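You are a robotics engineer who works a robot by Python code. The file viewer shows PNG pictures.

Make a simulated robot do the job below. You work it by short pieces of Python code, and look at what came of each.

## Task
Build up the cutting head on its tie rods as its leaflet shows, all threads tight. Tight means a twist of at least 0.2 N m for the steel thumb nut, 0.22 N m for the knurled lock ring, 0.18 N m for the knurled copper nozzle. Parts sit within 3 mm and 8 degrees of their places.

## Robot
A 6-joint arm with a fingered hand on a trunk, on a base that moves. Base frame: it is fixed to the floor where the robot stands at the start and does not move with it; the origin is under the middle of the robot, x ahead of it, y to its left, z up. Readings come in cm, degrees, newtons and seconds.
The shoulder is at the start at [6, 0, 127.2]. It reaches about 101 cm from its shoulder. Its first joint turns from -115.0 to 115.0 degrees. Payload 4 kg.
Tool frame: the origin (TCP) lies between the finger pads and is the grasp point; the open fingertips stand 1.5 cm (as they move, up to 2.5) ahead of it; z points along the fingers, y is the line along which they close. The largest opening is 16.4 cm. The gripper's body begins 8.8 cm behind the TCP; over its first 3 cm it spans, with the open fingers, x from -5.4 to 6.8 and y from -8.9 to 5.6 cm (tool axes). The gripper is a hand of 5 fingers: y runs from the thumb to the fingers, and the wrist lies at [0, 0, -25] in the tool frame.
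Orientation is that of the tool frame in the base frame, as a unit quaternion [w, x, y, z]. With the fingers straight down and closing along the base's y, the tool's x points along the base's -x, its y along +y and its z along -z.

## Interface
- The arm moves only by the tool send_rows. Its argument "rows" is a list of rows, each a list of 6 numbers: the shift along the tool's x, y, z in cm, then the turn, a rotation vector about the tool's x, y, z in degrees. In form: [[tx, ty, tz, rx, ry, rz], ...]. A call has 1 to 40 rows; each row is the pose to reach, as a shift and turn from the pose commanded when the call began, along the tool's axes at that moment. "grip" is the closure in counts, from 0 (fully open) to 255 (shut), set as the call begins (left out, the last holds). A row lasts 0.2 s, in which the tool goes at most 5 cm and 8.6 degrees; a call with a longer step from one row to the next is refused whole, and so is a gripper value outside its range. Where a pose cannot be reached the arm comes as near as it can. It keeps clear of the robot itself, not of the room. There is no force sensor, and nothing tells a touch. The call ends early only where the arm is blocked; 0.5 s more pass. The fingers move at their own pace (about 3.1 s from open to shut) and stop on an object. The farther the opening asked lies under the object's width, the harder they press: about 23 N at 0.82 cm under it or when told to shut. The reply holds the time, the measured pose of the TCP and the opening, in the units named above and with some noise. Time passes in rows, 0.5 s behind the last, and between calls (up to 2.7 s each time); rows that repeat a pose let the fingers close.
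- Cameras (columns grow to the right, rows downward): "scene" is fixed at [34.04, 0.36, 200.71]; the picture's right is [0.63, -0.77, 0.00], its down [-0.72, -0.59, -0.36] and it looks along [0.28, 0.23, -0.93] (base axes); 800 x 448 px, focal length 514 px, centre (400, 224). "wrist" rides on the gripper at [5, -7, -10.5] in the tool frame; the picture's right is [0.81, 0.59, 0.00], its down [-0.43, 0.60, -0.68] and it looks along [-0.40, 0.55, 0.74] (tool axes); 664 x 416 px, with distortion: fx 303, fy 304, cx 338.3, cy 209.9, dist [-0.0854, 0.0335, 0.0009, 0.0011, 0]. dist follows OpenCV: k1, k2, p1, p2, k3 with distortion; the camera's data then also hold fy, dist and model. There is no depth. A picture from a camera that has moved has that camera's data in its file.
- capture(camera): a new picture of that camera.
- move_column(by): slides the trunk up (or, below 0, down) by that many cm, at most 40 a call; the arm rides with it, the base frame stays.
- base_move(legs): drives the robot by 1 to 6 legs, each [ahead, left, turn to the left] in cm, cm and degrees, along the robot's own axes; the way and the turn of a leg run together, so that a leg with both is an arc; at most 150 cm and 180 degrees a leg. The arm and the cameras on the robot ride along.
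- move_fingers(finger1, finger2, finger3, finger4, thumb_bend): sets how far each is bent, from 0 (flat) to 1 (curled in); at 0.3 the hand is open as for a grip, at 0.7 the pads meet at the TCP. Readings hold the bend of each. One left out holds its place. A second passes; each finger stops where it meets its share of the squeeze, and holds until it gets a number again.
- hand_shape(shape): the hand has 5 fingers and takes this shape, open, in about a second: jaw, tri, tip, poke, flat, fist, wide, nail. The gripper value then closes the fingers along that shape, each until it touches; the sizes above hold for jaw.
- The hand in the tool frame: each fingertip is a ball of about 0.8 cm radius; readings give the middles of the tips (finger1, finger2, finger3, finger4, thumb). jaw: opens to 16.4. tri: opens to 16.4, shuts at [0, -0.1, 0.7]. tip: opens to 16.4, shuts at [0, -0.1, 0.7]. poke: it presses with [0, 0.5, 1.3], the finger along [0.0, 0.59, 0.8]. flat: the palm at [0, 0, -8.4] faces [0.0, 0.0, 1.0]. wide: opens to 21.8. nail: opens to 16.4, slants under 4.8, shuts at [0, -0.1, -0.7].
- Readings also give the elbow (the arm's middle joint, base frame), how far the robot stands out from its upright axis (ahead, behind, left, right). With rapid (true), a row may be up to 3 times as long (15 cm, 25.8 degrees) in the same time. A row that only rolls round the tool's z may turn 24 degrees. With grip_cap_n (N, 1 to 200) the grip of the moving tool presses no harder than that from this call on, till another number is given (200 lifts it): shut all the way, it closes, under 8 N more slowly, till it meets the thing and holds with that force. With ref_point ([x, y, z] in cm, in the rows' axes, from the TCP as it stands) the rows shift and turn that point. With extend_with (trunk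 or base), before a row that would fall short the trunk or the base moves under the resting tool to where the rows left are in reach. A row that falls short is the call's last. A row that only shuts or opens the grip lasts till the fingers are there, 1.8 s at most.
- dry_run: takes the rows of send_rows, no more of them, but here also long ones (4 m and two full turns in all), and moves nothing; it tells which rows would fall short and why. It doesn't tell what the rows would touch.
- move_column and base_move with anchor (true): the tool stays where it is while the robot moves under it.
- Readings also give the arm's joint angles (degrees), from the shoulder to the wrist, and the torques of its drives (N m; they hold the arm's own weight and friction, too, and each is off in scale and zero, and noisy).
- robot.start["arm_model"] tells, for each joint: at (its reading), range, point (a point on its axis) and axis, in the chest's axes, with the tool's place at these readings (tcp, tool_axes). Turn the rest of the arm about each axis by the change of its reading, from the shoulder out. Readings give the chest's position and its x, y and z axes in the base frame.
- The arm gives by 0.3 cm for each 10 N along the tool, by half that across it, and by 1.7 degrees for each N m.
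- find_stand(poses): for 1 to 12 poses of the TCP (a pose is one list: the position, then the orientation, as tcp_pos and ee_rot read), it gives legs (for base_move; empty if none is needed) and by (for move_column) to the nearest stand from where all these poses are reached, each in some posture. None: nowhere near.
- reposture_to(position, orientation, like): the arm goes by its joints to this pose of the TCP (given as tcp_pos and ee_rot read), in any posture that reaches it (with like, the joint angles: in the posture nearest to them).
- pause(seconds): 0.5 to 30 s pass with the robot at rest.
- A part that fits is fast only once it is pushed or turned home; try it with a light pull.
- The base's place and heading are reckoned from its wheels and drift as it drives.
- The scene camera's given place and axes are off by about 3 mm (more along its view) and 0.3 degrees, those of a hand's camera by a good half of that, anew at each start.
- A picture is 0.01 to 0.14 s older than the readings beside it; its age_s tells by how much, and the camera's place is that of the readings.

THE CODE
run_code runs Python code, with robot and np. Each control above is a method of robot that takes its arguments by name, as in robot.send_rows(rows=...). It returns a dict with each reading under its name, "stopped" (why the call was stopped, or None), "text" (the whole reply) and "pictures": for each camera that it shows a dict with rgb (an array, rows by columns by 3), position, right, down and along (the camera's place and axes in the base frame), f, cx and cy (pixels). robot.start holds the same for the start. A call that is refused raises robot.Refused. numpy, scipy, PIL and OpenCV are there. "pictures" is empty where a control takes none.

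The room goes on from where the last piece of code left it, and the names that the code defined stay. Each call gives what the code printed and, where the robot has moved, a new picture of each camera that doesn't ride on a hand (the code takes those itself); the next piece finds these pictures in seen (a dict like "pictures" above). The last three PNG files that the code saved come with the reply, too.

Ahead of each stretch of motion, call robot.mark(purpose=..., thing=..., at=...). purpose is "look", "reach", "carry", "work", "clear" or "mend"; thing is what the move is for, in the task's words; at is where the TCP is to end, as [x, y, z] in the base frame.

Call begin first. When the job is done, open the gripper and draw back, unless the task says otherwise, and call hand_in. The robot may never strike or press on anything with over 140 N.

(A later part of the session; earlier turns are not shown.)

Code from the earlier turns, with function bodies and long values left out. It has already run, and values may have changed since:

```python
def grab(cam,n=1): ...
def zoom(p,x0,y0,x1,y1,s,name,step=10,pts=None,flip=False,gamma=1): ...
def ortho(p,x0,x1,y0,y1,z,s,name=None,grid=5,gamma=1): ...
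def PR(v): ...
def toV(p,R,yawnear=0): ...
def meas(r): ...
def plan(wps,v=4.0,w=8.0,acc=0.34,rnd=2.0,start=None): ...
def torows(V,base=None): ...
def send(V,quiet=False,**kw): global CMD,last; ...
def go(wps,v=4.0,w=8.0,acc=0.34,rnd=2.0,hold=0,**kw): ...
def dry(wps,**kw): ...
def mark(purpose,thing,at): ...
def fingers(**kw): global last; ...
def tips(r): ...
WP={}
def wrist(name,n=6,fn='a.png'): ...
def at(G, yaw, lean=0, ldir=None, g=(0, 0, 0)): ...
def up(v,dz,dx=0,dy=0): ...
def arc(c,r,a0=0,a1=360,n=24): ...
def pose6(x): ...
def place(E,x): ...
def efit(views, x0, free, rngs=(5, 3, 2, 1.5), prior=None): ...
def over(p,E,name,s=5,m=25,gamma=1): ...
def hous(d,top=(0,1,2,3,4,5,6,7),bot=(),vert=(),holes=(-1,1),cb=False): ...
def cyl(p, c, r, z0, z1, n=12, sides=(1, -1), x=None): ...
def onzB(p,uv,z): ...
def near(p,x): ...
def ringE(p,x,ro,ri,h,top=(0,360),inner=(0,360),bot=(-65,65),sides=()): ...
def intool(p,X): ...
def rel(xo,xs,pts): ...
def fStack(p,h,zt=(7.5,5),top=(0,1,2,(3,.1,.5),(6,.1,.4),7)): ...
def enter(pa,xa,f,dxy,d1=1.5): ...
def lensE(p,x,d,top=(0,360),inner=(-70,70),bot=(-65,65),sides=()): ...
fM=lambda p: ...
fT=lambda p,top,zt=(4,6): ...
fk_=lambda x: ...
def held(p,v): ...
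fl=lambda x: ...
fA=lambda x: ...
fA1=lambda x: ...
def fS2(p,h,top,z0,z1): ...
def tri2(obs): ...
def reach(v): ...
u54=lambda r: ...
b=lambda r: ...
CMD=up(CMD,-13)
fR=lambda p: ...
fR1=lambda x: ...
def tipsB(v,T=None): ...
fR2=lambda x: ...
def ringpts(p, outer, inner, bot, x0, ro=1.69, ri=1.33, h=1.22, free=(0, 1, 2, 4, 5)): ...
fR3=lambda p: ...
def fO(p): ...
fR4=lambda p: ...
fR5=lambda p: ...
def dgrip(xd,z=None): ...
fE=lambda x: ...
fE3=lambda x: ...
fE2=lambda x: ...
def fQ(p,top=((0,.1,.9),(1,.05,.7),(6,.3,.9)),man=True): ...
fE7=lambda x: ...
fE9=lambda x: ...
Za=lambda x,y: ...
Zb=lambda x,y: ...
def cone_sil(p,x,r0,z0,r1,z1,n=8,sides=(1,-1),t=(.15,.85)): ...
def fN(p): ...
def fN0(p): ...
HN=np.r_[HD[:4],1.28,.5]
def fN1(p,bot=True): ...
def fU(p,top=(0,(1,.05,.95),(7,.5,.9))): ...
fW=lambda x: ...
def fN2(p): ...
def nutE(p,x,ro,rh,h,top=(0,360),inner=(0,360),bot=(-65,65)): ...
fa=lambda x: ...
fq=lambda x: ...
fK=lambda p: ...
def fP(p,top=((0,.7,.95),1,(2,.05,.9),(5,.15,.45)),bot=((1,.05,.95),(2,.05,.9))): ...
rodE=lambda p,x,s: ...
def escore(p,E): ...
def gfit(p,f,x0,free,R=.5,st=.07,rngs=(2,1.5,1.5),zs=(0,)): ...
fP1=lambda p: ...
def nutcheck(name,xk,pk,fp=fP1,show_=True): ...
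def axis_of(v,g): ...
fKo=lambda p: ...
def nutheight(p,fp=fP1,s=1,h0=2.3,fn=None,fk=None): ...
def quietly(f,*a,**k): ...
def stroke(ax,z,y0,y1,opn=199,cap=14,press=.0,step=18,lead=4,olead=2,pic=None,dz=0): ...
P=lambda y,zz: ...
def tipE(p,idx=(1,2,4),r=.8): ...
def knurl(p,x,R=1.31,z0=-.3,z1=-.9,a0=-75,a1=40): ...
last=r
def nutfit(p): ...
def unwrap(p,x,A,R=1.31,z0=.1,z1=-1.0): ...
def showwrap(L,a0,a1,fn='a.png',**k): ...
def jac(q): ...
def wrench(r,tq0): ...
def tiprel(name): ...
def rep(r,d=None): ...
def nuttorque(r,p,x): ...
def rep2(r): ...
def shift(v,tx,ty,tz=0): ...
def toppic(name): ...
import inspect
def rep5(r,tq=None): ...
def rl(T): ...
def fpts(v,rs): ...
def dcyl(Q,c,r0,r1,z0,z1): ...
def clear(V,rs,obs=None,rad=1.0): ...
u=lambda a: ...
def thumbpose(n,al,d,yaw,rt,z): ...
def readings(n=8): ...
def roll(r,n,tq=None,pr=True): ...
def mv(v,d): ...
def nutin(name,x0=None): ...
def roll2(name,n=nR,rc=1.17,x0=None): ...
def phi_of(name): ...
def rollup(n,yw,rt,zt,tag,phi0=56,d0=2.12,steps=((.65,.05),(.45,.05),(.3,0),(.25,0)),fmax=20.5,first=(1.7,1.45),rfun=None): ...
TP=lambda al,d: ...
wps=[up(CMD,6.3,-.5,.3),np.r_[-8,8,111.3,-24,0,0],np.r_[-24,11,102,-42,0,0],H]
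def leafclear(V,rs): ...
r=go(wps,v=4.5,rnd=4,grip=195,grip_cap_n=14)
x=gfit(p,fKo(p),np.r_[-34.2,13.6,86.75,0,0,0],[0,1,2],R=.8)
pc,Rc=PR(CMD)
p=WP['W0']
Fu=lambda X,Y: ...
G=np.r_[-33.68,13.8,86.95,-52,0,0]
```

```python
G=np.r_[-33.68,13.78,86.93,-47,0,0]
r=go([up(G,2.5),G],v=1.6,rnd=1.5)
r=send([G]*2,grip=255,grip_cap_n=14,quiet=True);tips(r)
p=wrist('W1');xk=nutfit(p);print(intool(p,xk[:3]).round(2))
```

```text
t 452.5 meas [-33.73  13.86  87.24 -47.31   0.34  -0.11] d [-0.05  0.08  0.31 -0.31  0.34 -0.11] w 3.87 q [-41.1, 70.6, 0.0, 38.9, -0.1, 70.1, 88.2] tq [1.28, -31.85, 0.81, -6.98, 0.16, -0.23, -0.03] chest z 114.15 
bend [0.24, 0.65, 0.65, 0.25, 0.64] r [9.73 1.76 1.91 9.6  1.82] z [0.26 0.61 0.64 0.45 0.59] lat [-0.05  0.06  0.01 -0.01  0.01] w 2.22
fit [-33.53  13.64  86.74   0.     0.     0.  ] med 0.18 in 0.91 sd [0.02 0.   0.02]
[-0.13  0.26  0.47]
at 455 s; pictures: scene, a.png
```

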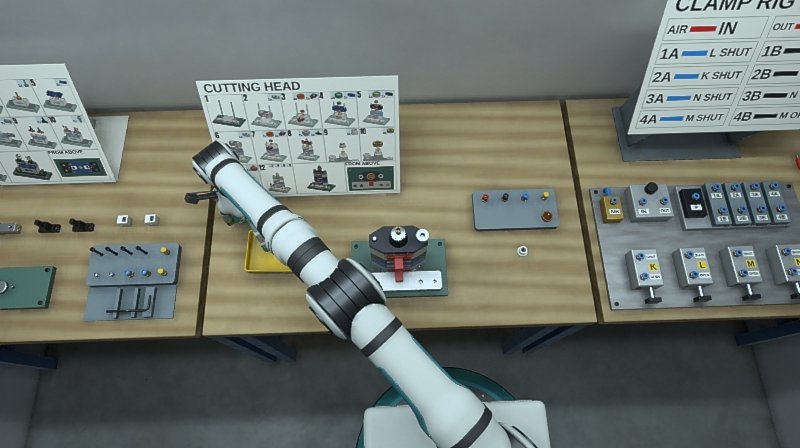

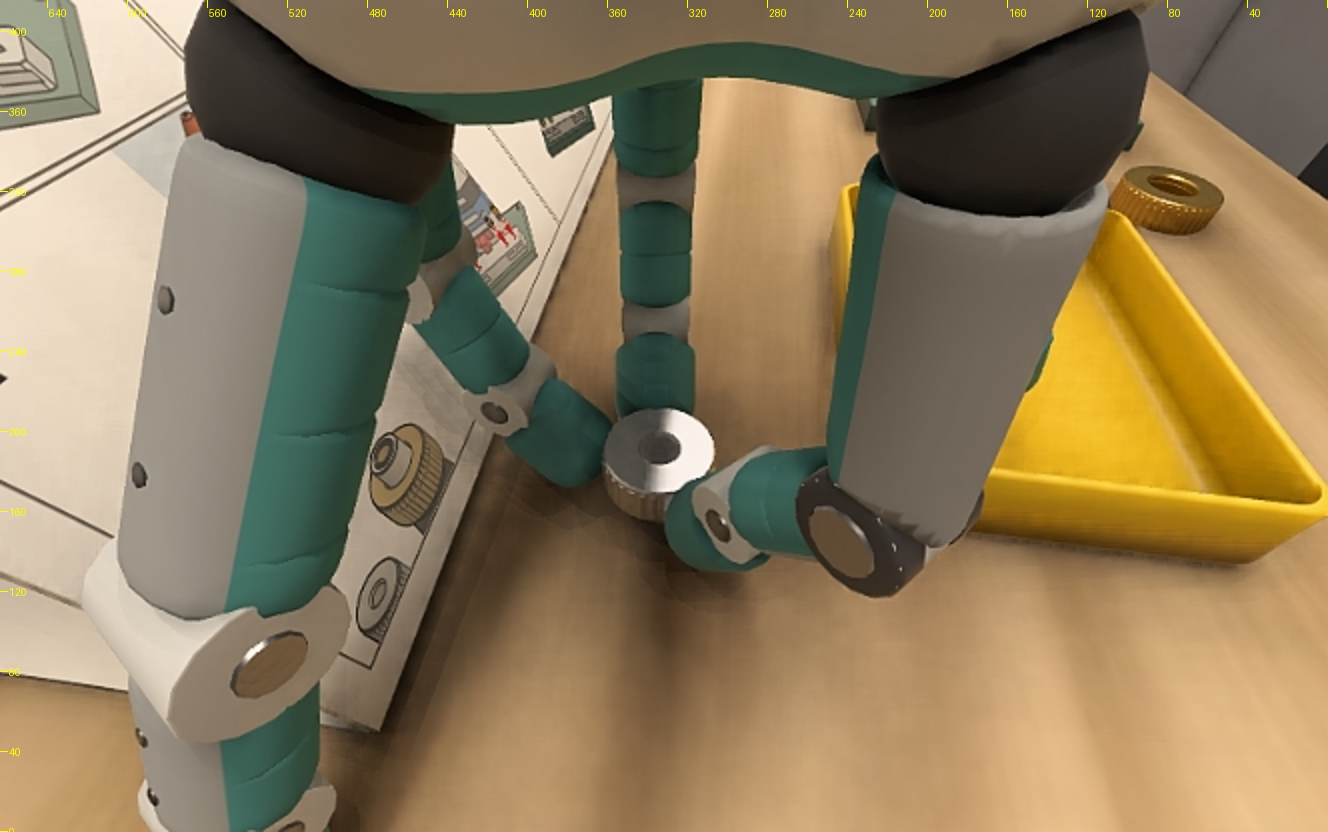

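```python
pk=WP['W1']
Hh=np.r_[-4.04,0.0,107.4,54,0,0]
wps=[up(G,5,0,-.3),np.r_[-24,7,103,-10,0,0],np.r_[-9,1.5,111.3,44,0,0],np.r_[-4.1,0,110.8,54,0,0],Hh]
V=plan(wps,4,8.3,.34,2.5);print(len(V));print(clear(V,[9.6,1.8,1.8,9.6,1.8]),leafclear(V,[9.6,1.8,1.8,9.6,1.8]))
mark('carry','second thumb nut',[-4.04,0,105.5])
r=send(V);tips(r)
p=wrist('W2');xk=nutfit(p);print(intool(p,xk[:3]).round(2))
```

```text
16
{'cone': [9.44, 4.16, 3.21, 3.99, 1.13], 'collar': [9.57, 4.23, 3.27, 4.06, 0.89], 'tube': [10.36, 5.02, 4.06, 4.56, 1.24], 'nutR': [13.35, 9.28, 8.2, 4.01, 5.9], 'stack': [5.0, 2.8, 2.8, 2.8, 2.8]} [ 1.44  1.52  4.12 11.84  5.37]
t 458.4 meas [ -4.15  -0.06 107.43  53.76   0.05   0.25] d [-0.11 -0.06  0.03 -0.24  0.05  0.25] w 2.22 q [-24.3, 8.0, 0.0, 110.7, 0.2, 61.0, -29.8] tq [0.87, -15.57, 0.8, -6.88, -0.05, -0.11, 0.01] chest z 114.15 
bend [0.27, 0.65, 0.65, 0.27, 0.64] r [9.31 1.76 1.8  9.36 1.82] z [0.49 0.61 0.65 0.49 0.59] lat [-0.02  0.06 -0.    0.05  0.01] w 2.22
fit [ -4.08   0.05 107.09   0.     0.     0.  ] med 0.09 in 0.94 sd [0.01 0.02 0.02]
[-0.1   0.23  0.42]
at 458 s; pictures: scene, a.png
```

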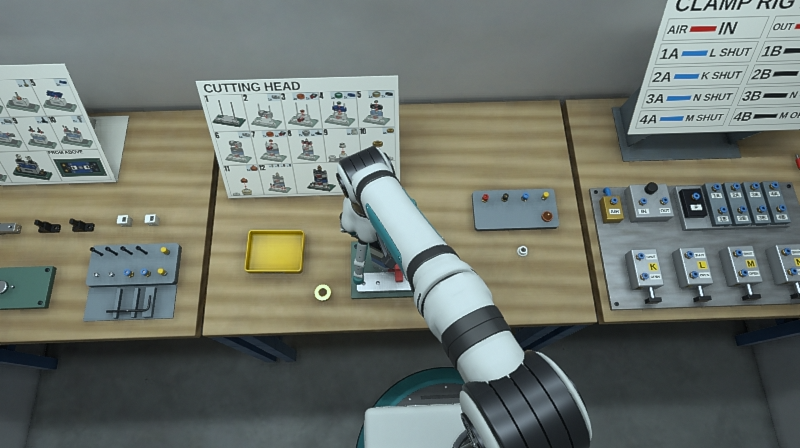

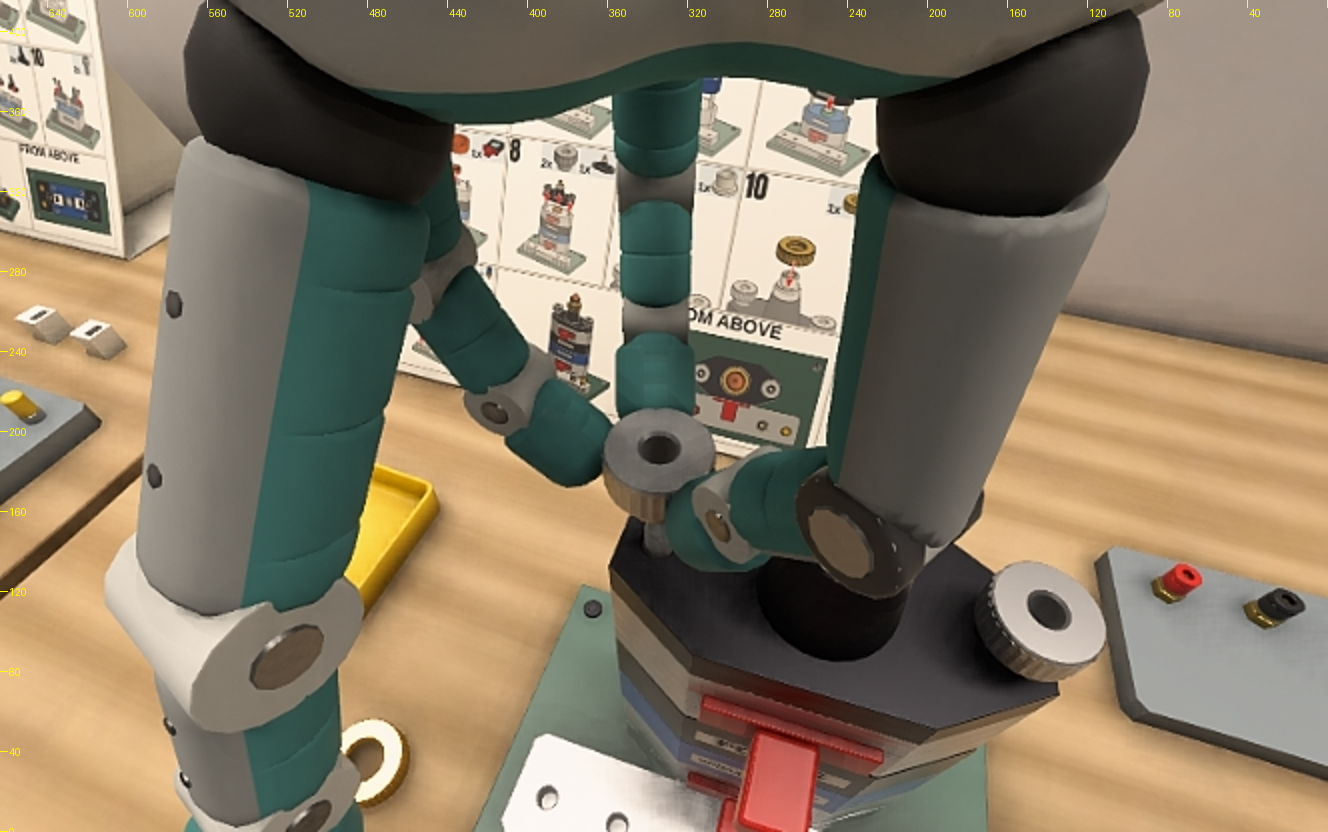

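```python
print(np.round(HN,2))
p=WP['W2']
def fL(p,top=((0,.05,.95),(1,.05,.95),(2,.05,.95),(7,.1,.9)),bot=((0,.05,.95),(1,.05,.95),(2,.05,.9)),rod=True):
    def f(x):
        a=near(p,x);E=[place(np.r_[hous(HN,top=top,bot=bot,holes=()),arc([0,0,0],1.95,a-60,a+60,14)],x)]
        t,R=pose6(x);xn=np.r_[t+R@[4.8,0,1.84],0,0,0];E.append(ringE(p,xn,1.26,.5,1.12,bot=None))
        if rod: E.append(cyl(p,(-4.8,0),.4,.1,.7,5,x=x))
        return np.concatenate(E)
    return f
xq=gfit(p,fL(p),np.r_[.74,-.07,102.8,-.7,0,0],[0,1,2,3],zs=(-.15,0,.15))
xk=efit([(p,fK(p))],xk,[0,1,2],rngs=(2,1.5));xt=efit([(p,fK(p))],xk,[0,1,2,4,5],rngs=(2,1.5))
print('rel',rel(xk,xq,[[0,0,0],[0,0,-1.85]]),rel(xt,xq,[[0,0,0],[0,0,-1.85]]))
over(p,np.r_[fL(p)(xq),fK(p)(xk)],'b.png',gamma=.6)
```

```text
[5.92 2.8  3.   1.09 1.28 0.5 ]
fit [  0.78  -0.04 102.93  -0.25   0.     0.  ] med 0.28 in 0.93 sd [0.01 0.   0.01 0.06]
fit [ -4.07   0.03 107.12   0.     0.     0.  ] med 0.17 in 0.92 sd [0.01 0.02 0.02]
fit [ -4.01  -0.15 107.34   0.    -2.3    0.35] med 0.14 in 0.94 sd [0.01 0.02 0.03 0.3  0.35]
rel [[-4.85  0.04  4.19]
 [-4.85  0.04  2.34]] [[-4.78 -0.13  4.41]
 [-4.8  -0.21  2.56]]
at 458 s; pictures: b.png
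```

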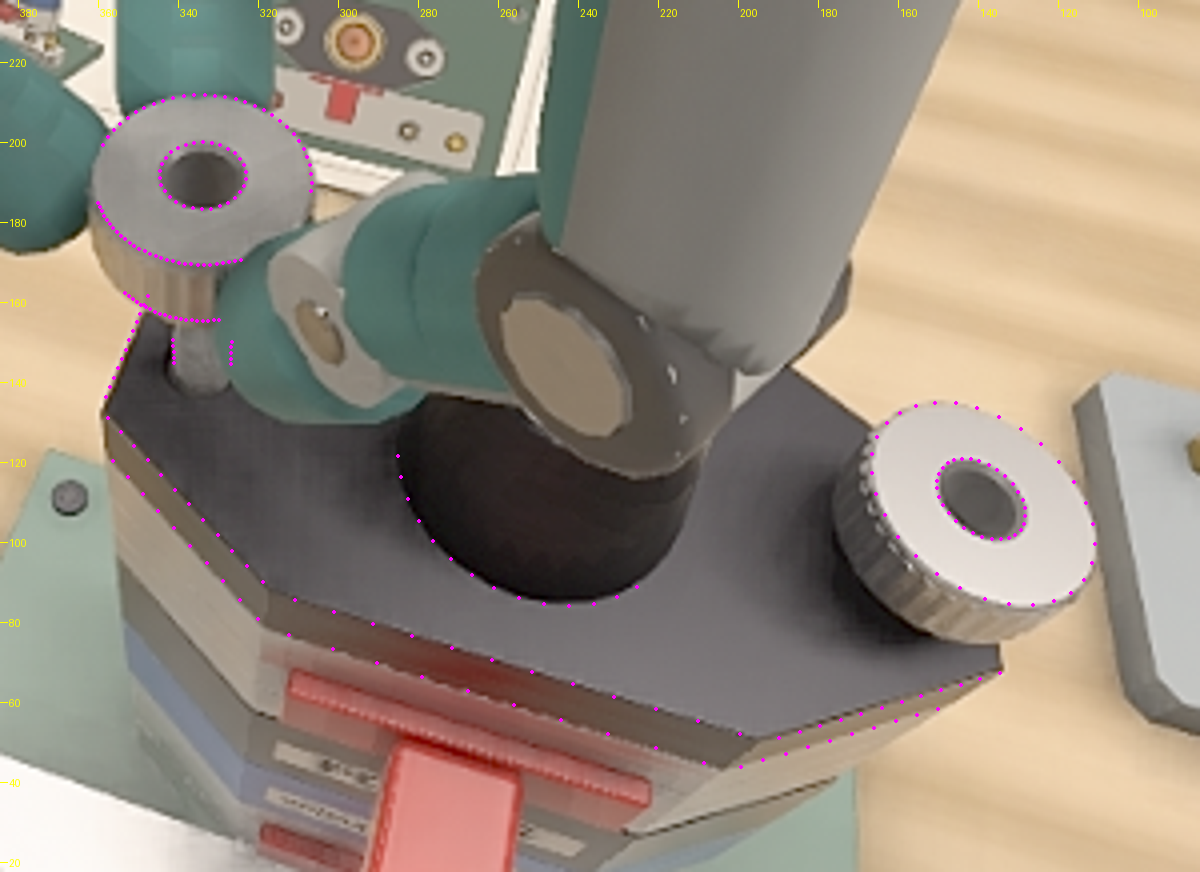

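```python
def fL2(p): return fL(p,top=((0,.25,.95),(1,.05,.95),(2,.05,.9)),bot=((0,.3,.95),(1,.05,.95),(2,.05,.9)),rod=False)
r=go([CMD+np.r_[.04,0,-1.2,0,0,0]],v=.8)
pk=WP['W2'];p,xk,xq=nutcheck('W3',xk,pk,fp=fL2);pk=p
```

```text
t 459.6 meas [ -4.06  -0.06 106.36  53.64   0.39   0.12] d [-0.06 -0.06  0.16 -0.36  0.39  0.12] w 2.22 q [-24.3, 9.0, 0.0, 111.3, 0.1, 59.4, -29.7] tq [1.24, -15.53, 0.94, -6.7, 0.03, -0.07, -0.02] chest z 114.15 
fit [ -3.99   0.05 106.08  -0.08   0.17   0.05] med 0.23 in 0.89 sd [0.01 0.02 0.02]
fit [ -3.95  -0.05 106.21  -0.08  -1.74   0.42] med 0.11 in 0.96 sd [0.01 0.02 0.02 0.22 0.35]
fit [  0.83  -0.09 103.05  -0.55   0.     0.  ] med 0.27 in 0.96 sd [0.01 0.01 0.02 0.07]
slip [ 0.01 -0.03  0.04  0.    0.    0.  ] rel [[-4.82  0.09  3.04]] tool [-0.07  0.18  0.35]
at 460 s; pictures: scene, b.png
```

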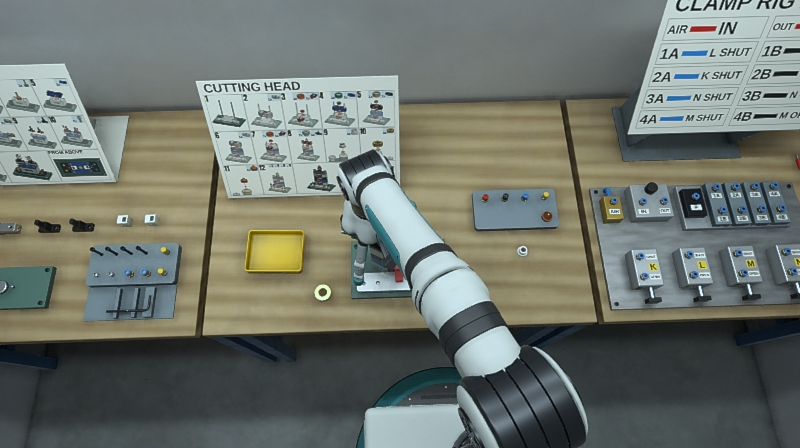

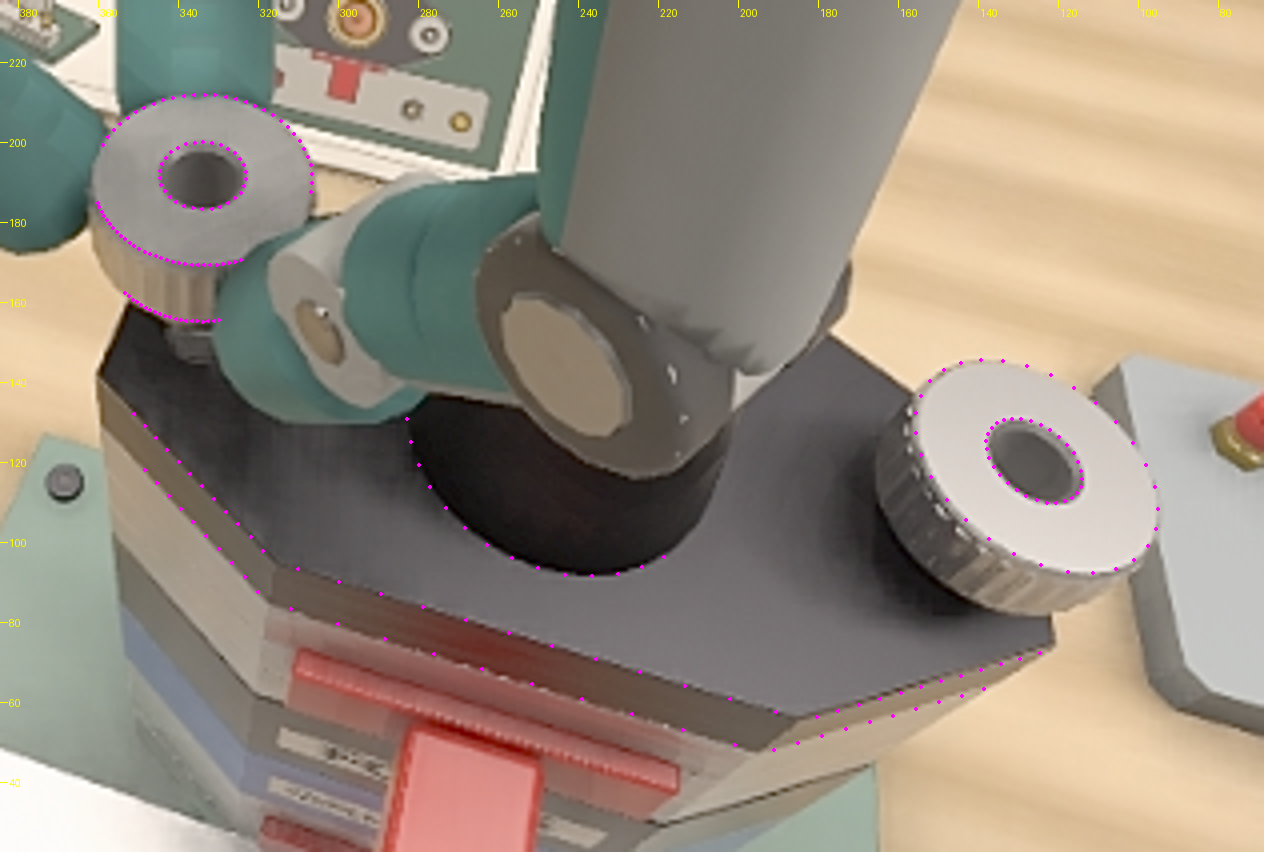

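```python
tqL=np.array(last['joint torques'])
r=go([CMD+np.r_[.02,-.04,-.8,0,0,0]],v=.4);print(wrench(r,tqL).round(2))
p,xk,xq=nutcheck('W4',xk,pk,fp=fL2);pk=p
```

```text
t 460.8 meas [ -4.05  -0.01 105.51  53.64   0.3    0.2 ] d [-0.07  0.03  0.11 -0.36  0.3   0.2 ] w 2.26 q [-24.2, 9.4, 0.0, 112.0, 0.2, 58.3, -29.8] tq [1.98, -16.18, 0.82, -5.97, -0.23, 0.5, -0.07] chest z 114.15 
[ 0.06 -2.65 -1.07 -0.04]
fit [ -4.11  -0.03 105.23  -0.12   0.02  -0.01] med 0.18 in 0.95 sd [0.01 0.01 0.02]
fit [ -4.1   -0.08 105.3   -0.12  -1.18  -0.14] med 0.12 in 0.95 sd [0.01 0.02 0.02 0.22 0.36]
fit [  0.65  -0.11 102.93  -0.59   0.     0.  ] med 0.26 in 0.96 sd [0.01 0.01 0.02 0.08]
slip [-0.01 -0.04  0.07  0.    0.    0.  ] rel [[-4.76  0.03  2.3 ]] tool [-0.02  0.17  0.28]
at 461 s; pictures: scene, b.png
```

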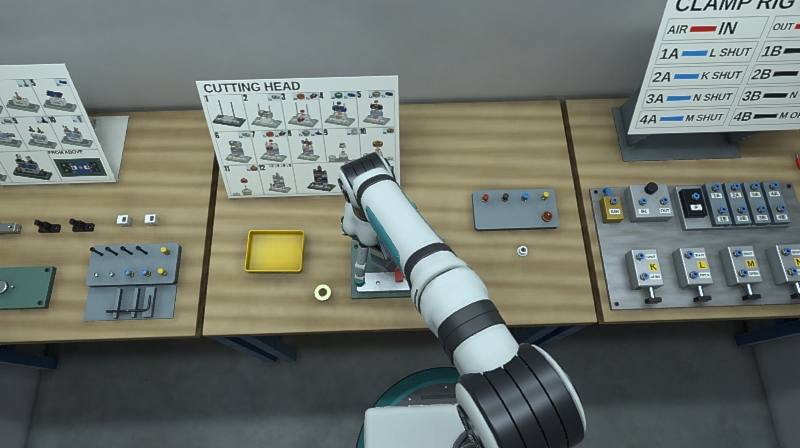

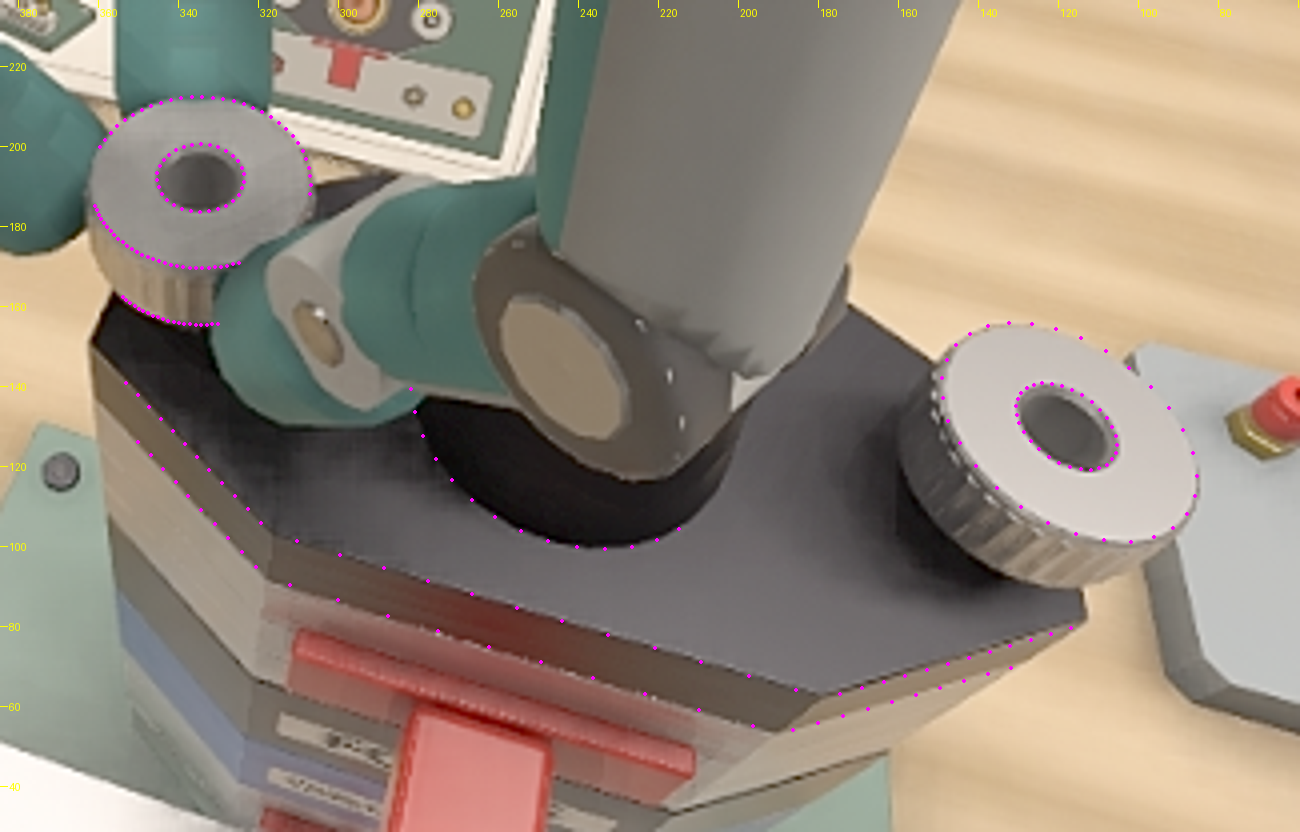

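```python
axL=np.array([-4.04,.06]);PL=lambda y,zz:np.r_[axL,zz,y,0,0]
mark('work','second thumb nut',PL(0,104.8))
r=send([PL(y,105.28) for y in (46,30,14,-2,-18)],quiet=True);print(wrench(r,tqL).round(2),(toV(*meas(r),CMD[3])-CMD).round(2));tips(r)
z=105.2
for i in range(3):
    r=stroke(axL,z,54,-18,press=.08,pic='W%d'%(5+i));z-=.025
    print(wrench(r,tqL).round(2))
    xk,xq=quietly(nutheight,WP['W%d'%(5+i)],fL2,-1,2.3)
p=WP['W7'];over(p,np.r_[fL2(p)(xq),fKo(p)(xk)],'b.png',gamma=.6)
```

```text
[ 0.32 -0.44 -0.56  0.01] [-0.01 -0.19  0.06  0.43  0.03 -0.11]
bend [0.24, 0.71, 0.71, 0.25, 0.67] r [9.77 0.99 0.89 9.7  0.86] z [0.45 0.26 0.31 0.38 0.17] lat [-0.12  0.14 -0.18  0.08 -0.01] w 1.7
t 466.3 d [ 0.09 -0.03  0.2  -0.4   0.11  0.03] tq [1.17, -15.01, 0.75, -6.31, -0.03, 0.22, -0.03] w 0.0 bend [0.0, 0.7, 0.7, 0.08, 0.69] r [11.71  0.67  0.77 11.54  0.61] z [-0.89  0.75  0.73 -0.8   0.46] lat [-0.03  0.18 -0.11  0.05  0.01] w 0.0
[-0.86 -0.71  0.09 -0.01]
rel [[-4.49  0.16  2.45]] h on axis 2.531 tool [-0.28 -0.04 -0.11]
t 470.3 d [ 0.08 -0.05  0.17 -0.3   0.3   0.2 ] tq [0.26, -14.07, 0.73, -5.47, 1.05, -0.06, -0.02] w 0.0 bend [0.11, 0.69, 0.67, 0.11, 0.7] r [11.32  0.89  0.43 11.28  0.5 ] z [-0.74  0.59  0.99 -0.56  0.61] lat [ 0.04  0.18 -0.25 -0.07  0.03] w 0.0
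[ 2.99 -2.79  3.28  0.03]
rel [[-4.37  0.13  2.58]] h on axis 2.594 tool [-0.3  -0.1  -0.15]
t 474.2 d [-0.04 -0.26  0.16 -0.3   0.41  0.23] tq [1.04, -14.19, 0.97, -5.54, 0.36, 0.24, -0.05] w 0.02 bend [0.11, 0.69, 0.69, 0.11, 0.71] r [11.31  0.85  0.82 11.26  0.51] z [-0.72  0.91  0.81 -0.66  0.49] lat [-0.01  0.03  0.03 -0.02  0.08] w 0.02
[ 0.15 -1.76  2.03 -0.02]
rel [[-4.44  0.03  2.66]] h on axis 2.583 tool [-0.11 -0.17 -0.31]
at 474 s; pictures: scene, b.png
```

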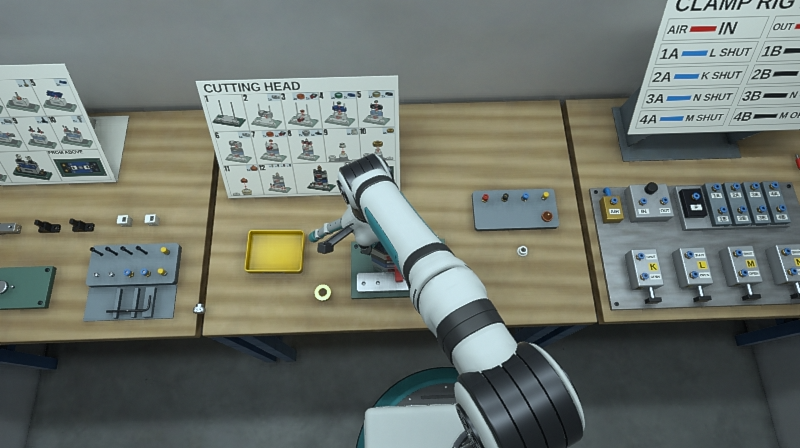

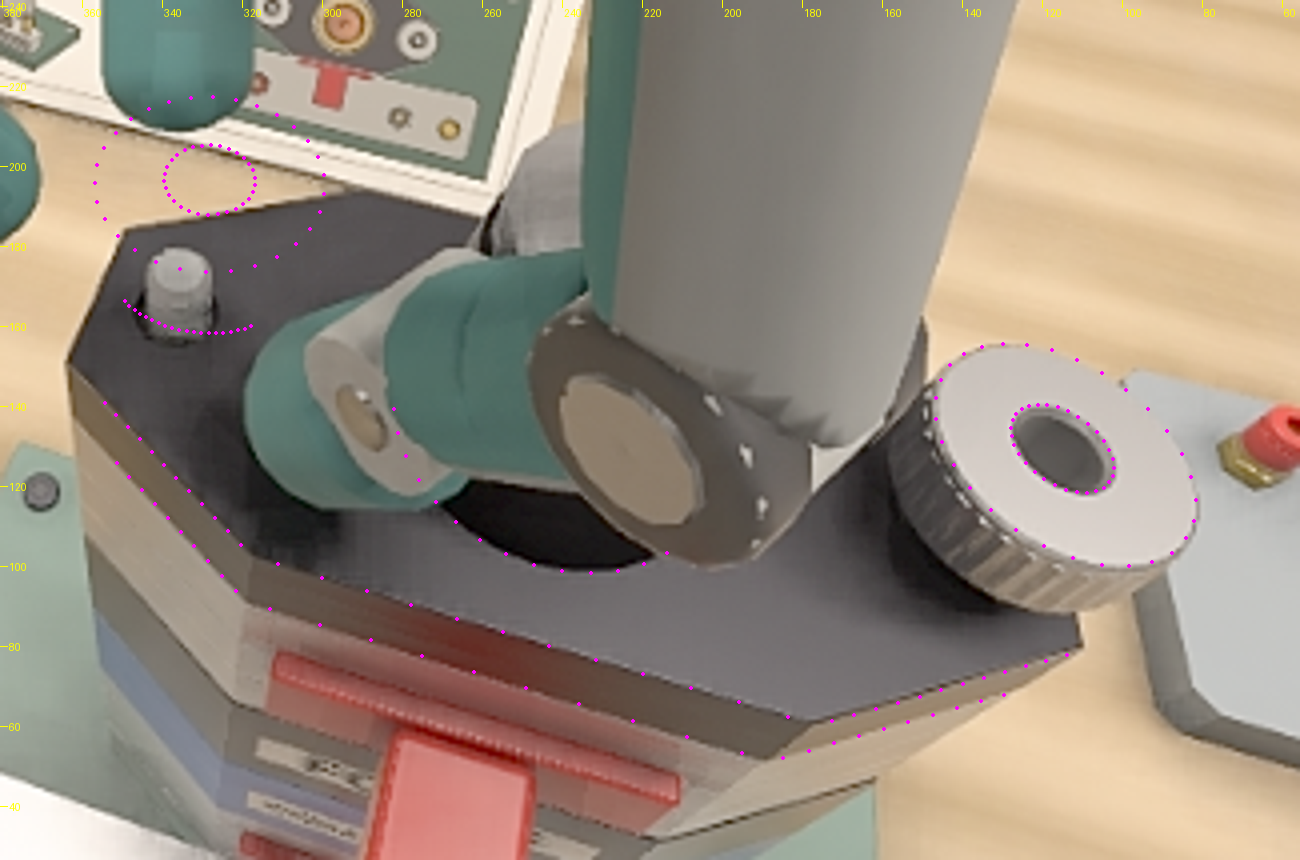

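```python
sc=grab('scene',10)
zoom(sc,170,280,230,340,14,'a.png',step=10)
ortho(sc,-55,-25,-20,0,85.5,36,'b.png',grid=2)
zoom(WP['W5'],0,0,664,416,2,'c.png',step=40,flip=True)
```

```text
at 474 s; pictures: a.png, b.png, c.png
```

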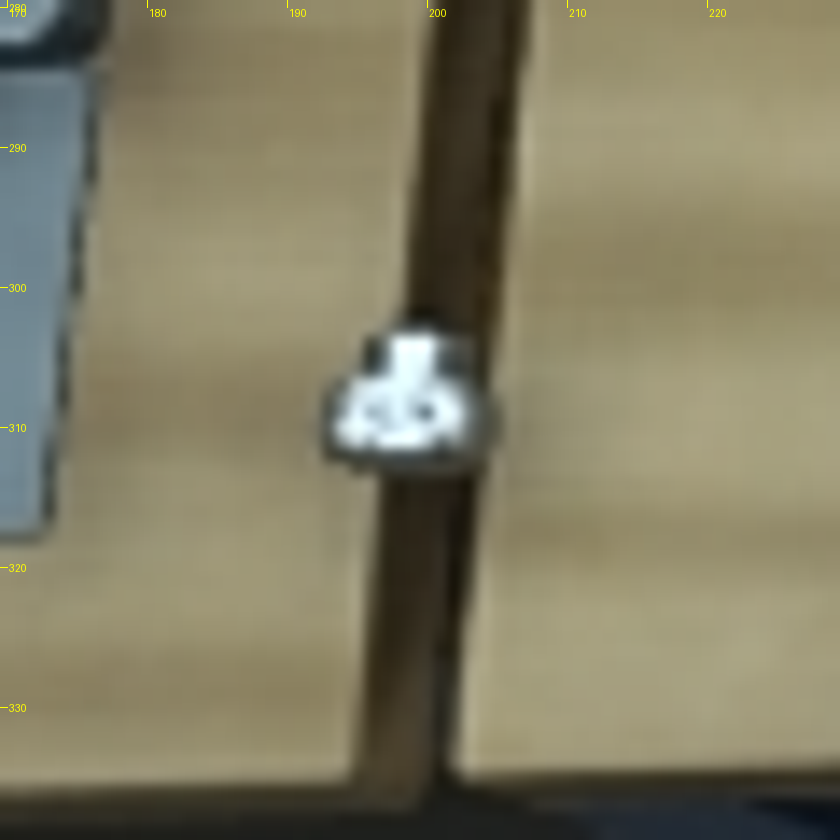

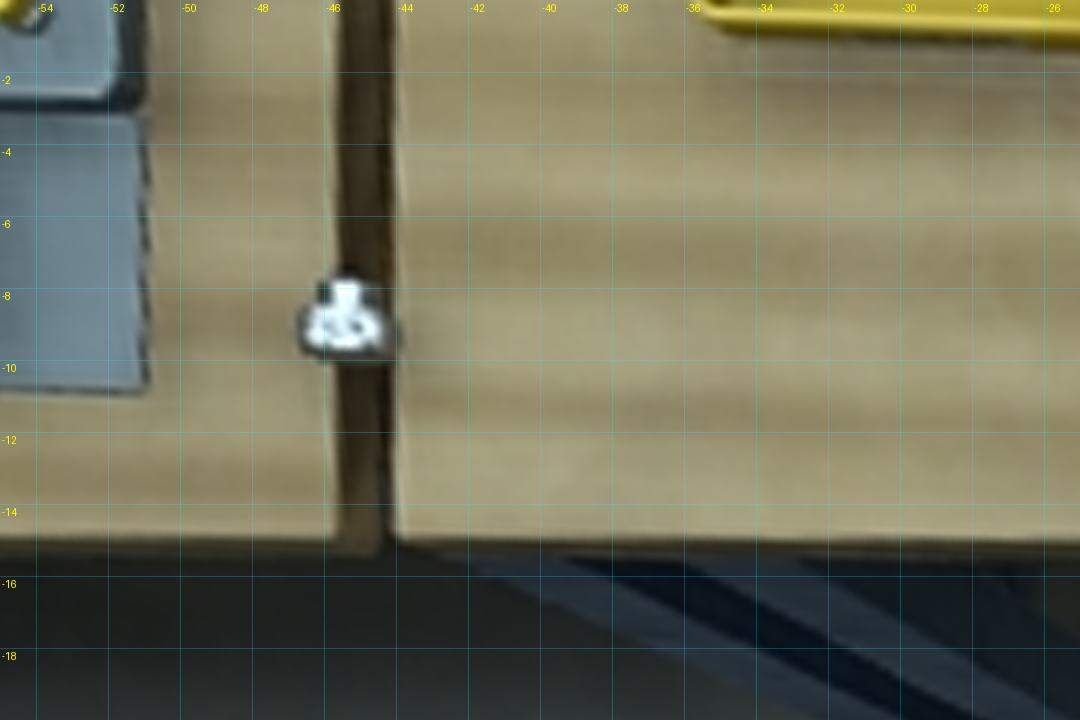

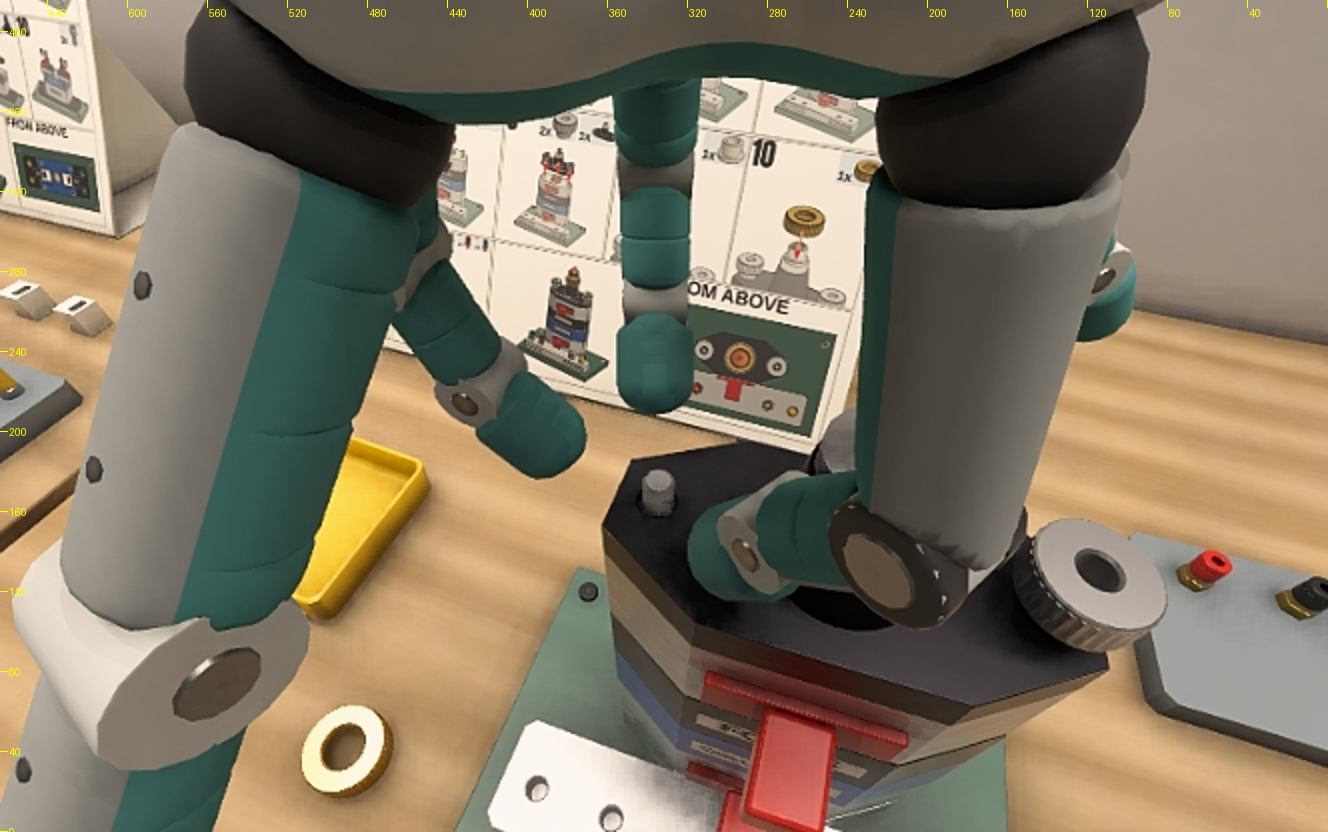

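```python
print(onzB(sc,(198.3,309.3),86.3),onzB(sc,(199,305),86.0),[onzB(sc,q,84.9).round(2) for q in [(196.6,316),(203.3,316),(194.5,335),(202,335)]])
gP=np.array([0,-.62,.65])
Gn=np.array([-44.0,-9.3,86.1])
vG=at(Gn,0,45,g=gP);vH=vG+np.r_[0,-2.5,4.5,0,0,0];print(vG,PR(vG)[1].round(2))
rsP=[2.7,9,9,2.7,11.8]
print(fpts(vG,rsP)[:,[0,13,21]].round(1))
u1=up(CMD,6.2)
wps=[u1,np.r_[-16,-6,110,-12,10,0],np.r_[-36,-13,101,-3,36,0],vH,vG]
dry(wps,v=4.5,rnd=3)
vR=at([-4.04,.06,104.6],90,-45,g=gP);print(vR,PR(vR)[1].round(2));print(fpts(vR,rsP)[:,[0,13,21]].round(1));print(clear(vR,[2.0,9,9,2.0,11.8]),clear(vR,[2.8,9,9,2.8,11.8]))
dry(wps+[vH,np.r_[-30,-10,108,30,10,0],up(vR,6),vR],v=4.5,rnd=3)
```

```text
[-45.0025738   -9.27361782  86.3       ] [-45.06273302  -8.23384923  86.        ] [array([-45.77, -10.49,  84.9 ]), array([-44.26, -10.54,  84.9 ]), array([-45.79, -14.74,  84.9 ]), array([-44.12, -14.79,  84.9 ])]
[-44.          -9.3212132   86.99802561   0.          45.           0.        ] [[-1.    0.    0.  ]
 [ 0.    0.71  0.71]
 [ 0.    0.71 -0.71]]
[[[-46.6  -9.3  85.8]
  [-50.2 -13.6  88.4]
  [-48.8 -18.2  93.7]]

 [[-49.3  -3.6  91.6]
  [-49.5  -7.4  95.9]
  [-46.9 -14.2  97.6]]

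 [[-38.7  -3.6  91.6]
  [-38.5  -7.4  95.9]
  [-41.1 -14.2  97.6]]

 [[-41.4  -9.3  85.8]
  [-37.8 -13.6  88.4]
  [-39.2 -18.2  93.7]]

 [[-44.  -18.4  79.4]
  [-44.  -20.3  84.5]
  [-44.  -20.6  91.2]]]
15 rows
every row is in reach
fingertips at the last pose, as now bent (base frame): [[14.6, 55.3, 85.1], [24.4, 50.3, 86.9], [25.0, 49.5, 87.0], [28.9, 39.3, 85.0], [24.0, 49.2, 86.4]]
[ -4.93802561   0.06       104.6212132   90.          -0.         -45.        ] [[-0.   -0.71  0.71]
 [-1.    0.   -0.  ]
 [-0.   -0.71 -0.71]]
[[[ -3.8  -2.5 104.6]
  [ -6.4  -6.1 108.9]
  [-11.6  -4.7 113.5]]

 [[ -9.5  -5.2  98.9]
  [-13.8  -5.5 102.7]
  [-15.6  -2.9 109.5]]

 [[ -9.5   5.4  98.9]
  [-13.8   5.6 102.7]
  [-15.6   3.  109.5]]

 [[ -3.8   2.6 104.6]
  [ -6.4   6.2 108.9]
  [-11.6   4.8 113.5]]

 [[  2.7   0.1 113.7]
  [ -2.5   0.1 115.6]
  [ -9.2   0.1 115.9]]]
{'cone': [2.29, 9.32, 9.42, 2.38, 6.85], 'collar': [2.89, 11.28, 11.37, 2.97, 6.06], 'tube': [3.93, 12.39, 12.48, 4.02, 4.59], 'nutR': [7.36, 14.35, 14.39, 7.39, 8.15], 'stack': [0.69, 3.21, 3.32, 0.69, 9.87]} {'cone': [2.48, 9.32, 9.42, 2.6, 6.85], 'collar': [2.99, 11.28, 11.37, 3.11, 6.06], 'tube': [4.01, 12.39, 12.48, 4.12, 4.59], 'nutR': [7.37, 14.35, 14.39, 7.4, 8.15], 'stack': [0.87, 3.21, 3.32, 0.87, 9.87]}
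32 rows
would fall short: row 26, 27, 28, 29, 30, 31, 32, 33 (row 26: joint 5 at its end (1 is at the shoulder); short by 1.7 cm and 5.0 degrees; the last pose is in reach with the trunk moved by 10.0 cm; with extend_with the robot looks for a place from which the rows are in reach)
fingertips at the last pose, as now bent (base frame): [[50.0, 17.4, 107.6], [56.6, 25.5, 103.6], [57.3, 26.3, 103.7], [66.2, 31.6, 107.6], [57.3, 25.5, 104.7]]
at 474 s; pictures: scene
```

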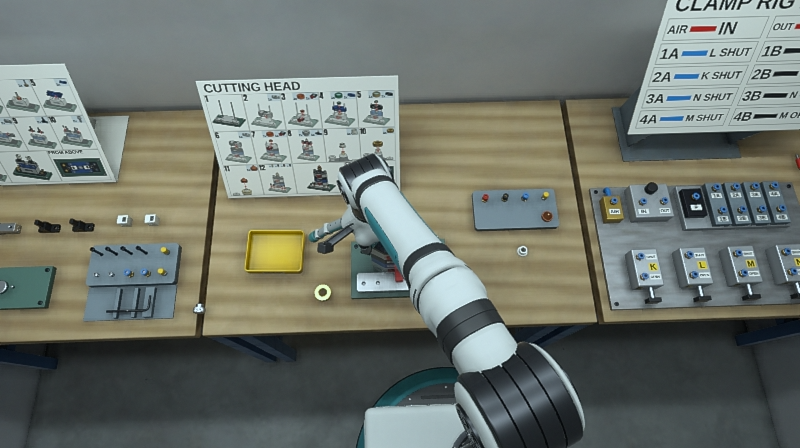

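```python
for yw_ in (110,125,135):
    vR=at([-4.04,.06,104.6],yw_,-45,g=gP);print(yw_,vR.round(2),clear(vR,[2.8,9,9,2.8,11.8]))
    V=np.r_[plan(wps[:-1]+[np.r_[-30,-10,108,40,10,0],up(vR,6),vR],4.5,8,.34,3)]
    print(robot.dry_run(rows=torows(V[::2].tolist()+[V[-1]]))['text'][:300])
print([(j['range']) for j in robot.start['arm_model']['joints']] if 'joints' in robot.start['arm_model'] else robot.start['arm_model'])
```

```text
110 [ -4.88  -0.25 104.62 110.    15.39 -42.29] {'cone': [1.59, 8.45, 9.96, 3.37, 6.96], 'collar': [2.14, 10.51, 11.85, 3.86, 6.19], 'tube': [3.2, 11.63, 12.95, 4.85, 4.89], 'nutR': [6.44, 13.07, 15.21, 8.28, 8.42], 'stack': [0.87, 2.26, 3.89, 0.87, 9.87]}
would fall short: row 15 (row 15: joint 5 at its end (1 is at the shoulder); short by 0.8 cm and 3.0 degrees; another posture of the arm reaches the last pose; with extend_with the robot looks for a place from which the rows are in reach)
fingertips at the last pose, as now bent (base frame): [[53.2
125 [ -4.78  -0.46 104.62 125.    25.81 -36.86] {'cone': [0.9, 7.63, 10.15, 3.85, 7.25], 'collar': [1.5, 9.8, 12.02, 4.33, 6.53], 'tube': [2.6, 10.92, 13.12, 5.31, 5.42], 'nutR': [5.77, 11.85, 15.51, 8.85, 9.02], 'stack': [0.87, 1.36, 4.09, 0.87, 9.87]}
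every row is in reach
fingertips at the last pose, as now bent (base frame): [[55.9, 14.6, 107.6], [56.6, 25.0, 103.6], [56.8, 26.0, 103.7], [61.0, 35.5, 107.6], [57.2, 25.4, 104.7]]
135 [ -4.68  -0.57 104.62 135.    31.82 -31.82] {'cone': [0.45, 7.03, 10.17, 4.12, 7.54], 'collar': [1.08, 9.28, 12.04, 4.6, 6.86], 'tube': [2.15, 10.41, 13.14, 5.57, 5.86], 'nutR': [5.38, 10.93, 15.56, 9.18, 9.58], 'stack': [0.87, 0.67, 4.12, 0.87, 9.87]}
every row is in reach
fingertips at the last pose, as now bent (base frame): [[57.8, 14.5, 107.6], [56.7, 24.9, 103.6], [56.7, 25.9, 103.7], [59.2, 36.0, 107.6], [57.2, 25.4, 104.7]]
{'at': [35.63, -0.53, 0.0, 121.69, -0.02, 58.84, -125.6], 'range': [[-112.0, 112.0], [-18.0, 155.0], [0.0, 0.0], [2.0, 147.0], [-164.0, 164.0], [-81.0, 81.0], [-172.0, 172.0]], 'point': [[5.93, -0.03, -9.96], [5.93, -0.03, 0.04], [5.84, 0.03, 10.62], [8.81, -2.12, 35.35], [19.45, -9.74, 31.99], [38.58, -23.44, 17.78], [38.58, -23.44, 10.78]], 'axis': [[0.0006, 0.0002, -1.0], [0.5825, 0.8128, 0.0005], [0.0, 0.0, 0.0], [0.5825, 0.8128, 0.0005], [0.6959, -0.4984, -0.5171], [0.5823, 0.813, 0.0002], [0.0004, -0.0001, -1.0]], 'slides': [False, False, False, False, False, False, False], 'tcp': [38.59, -23.44, -7.22], 'tool_axes': [[-1.0, 0.0003, -0.0004], [0.0003, 1.0, -0.0001], [0.0004, -0.0001, -1.0]]}
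at 474 s; pictures: scene
```

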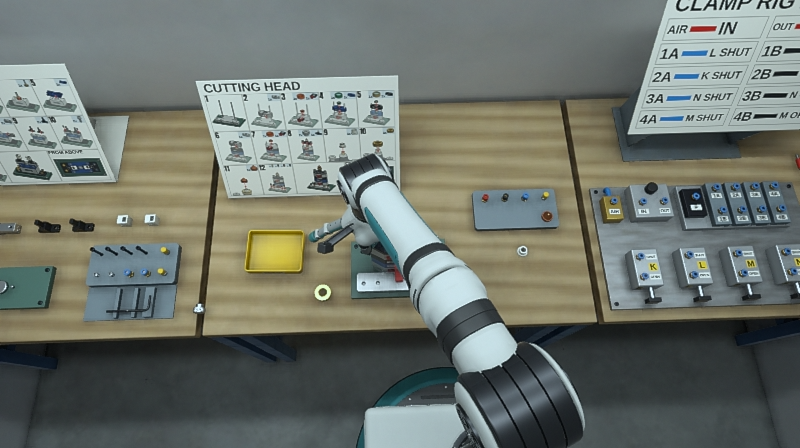

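```python
BETA=48
vG=at(Gn,0,BETA,g=gP);vH=vG+np.r_[0,-2.2,3.8,0,0,0]
mark('mend','second thumb nut',vG)
r=go([up(CMD,6.2)],v=3,grip=150,grip_cap_n=30,quiet=True)
r=fingers(finger1=b(2.75),finger2=.3,finger3=.3,finger4=b(2.75),thumb_bend=0.0)
wps=[np.r_[-16,-6,110,-12,10,0],np.r_[-36,-13.5,101,-3,38,0],vH]
r=go(wps,v=4.2,rnd=3);tips(r)
p=wrist('X0')
```

```text
bend [0.35, 0.36, 0.36, 0.34, 0.33] r [ 7.87  7.64  7.65  7.85 10.26] z [ 0.87  0.87  0.9   1.26 -0.37] lat [-0.04 -0.07 -0.01  0.11 -0.08] w 9.48
t 481.3 meas [-44.07 -11.53  90.88   0.13  48.01   0.11] d [-0.07  0.04  0.08  0.13  0.01  0.11] w 9.98 q [-78.4, 49.1, 0.0, 87.3, -64.3, 53.8, 123.4] tq [1.57, -25.71, 0.75, -5.98, -0.67, 0.42, -0.06] chest z 114.2 
bend [0.6, 0.3, 0.3, 0.6, 0.0] r [ 2.8   8.97  9.03  2.81 11.93] z [ 0.72  0.62  0.67  0.56 -1.32] lat [ 0.04  0.06  0.03 -0.    0.06] w 9.98
at 481 s; pictures: scene, a.png
```

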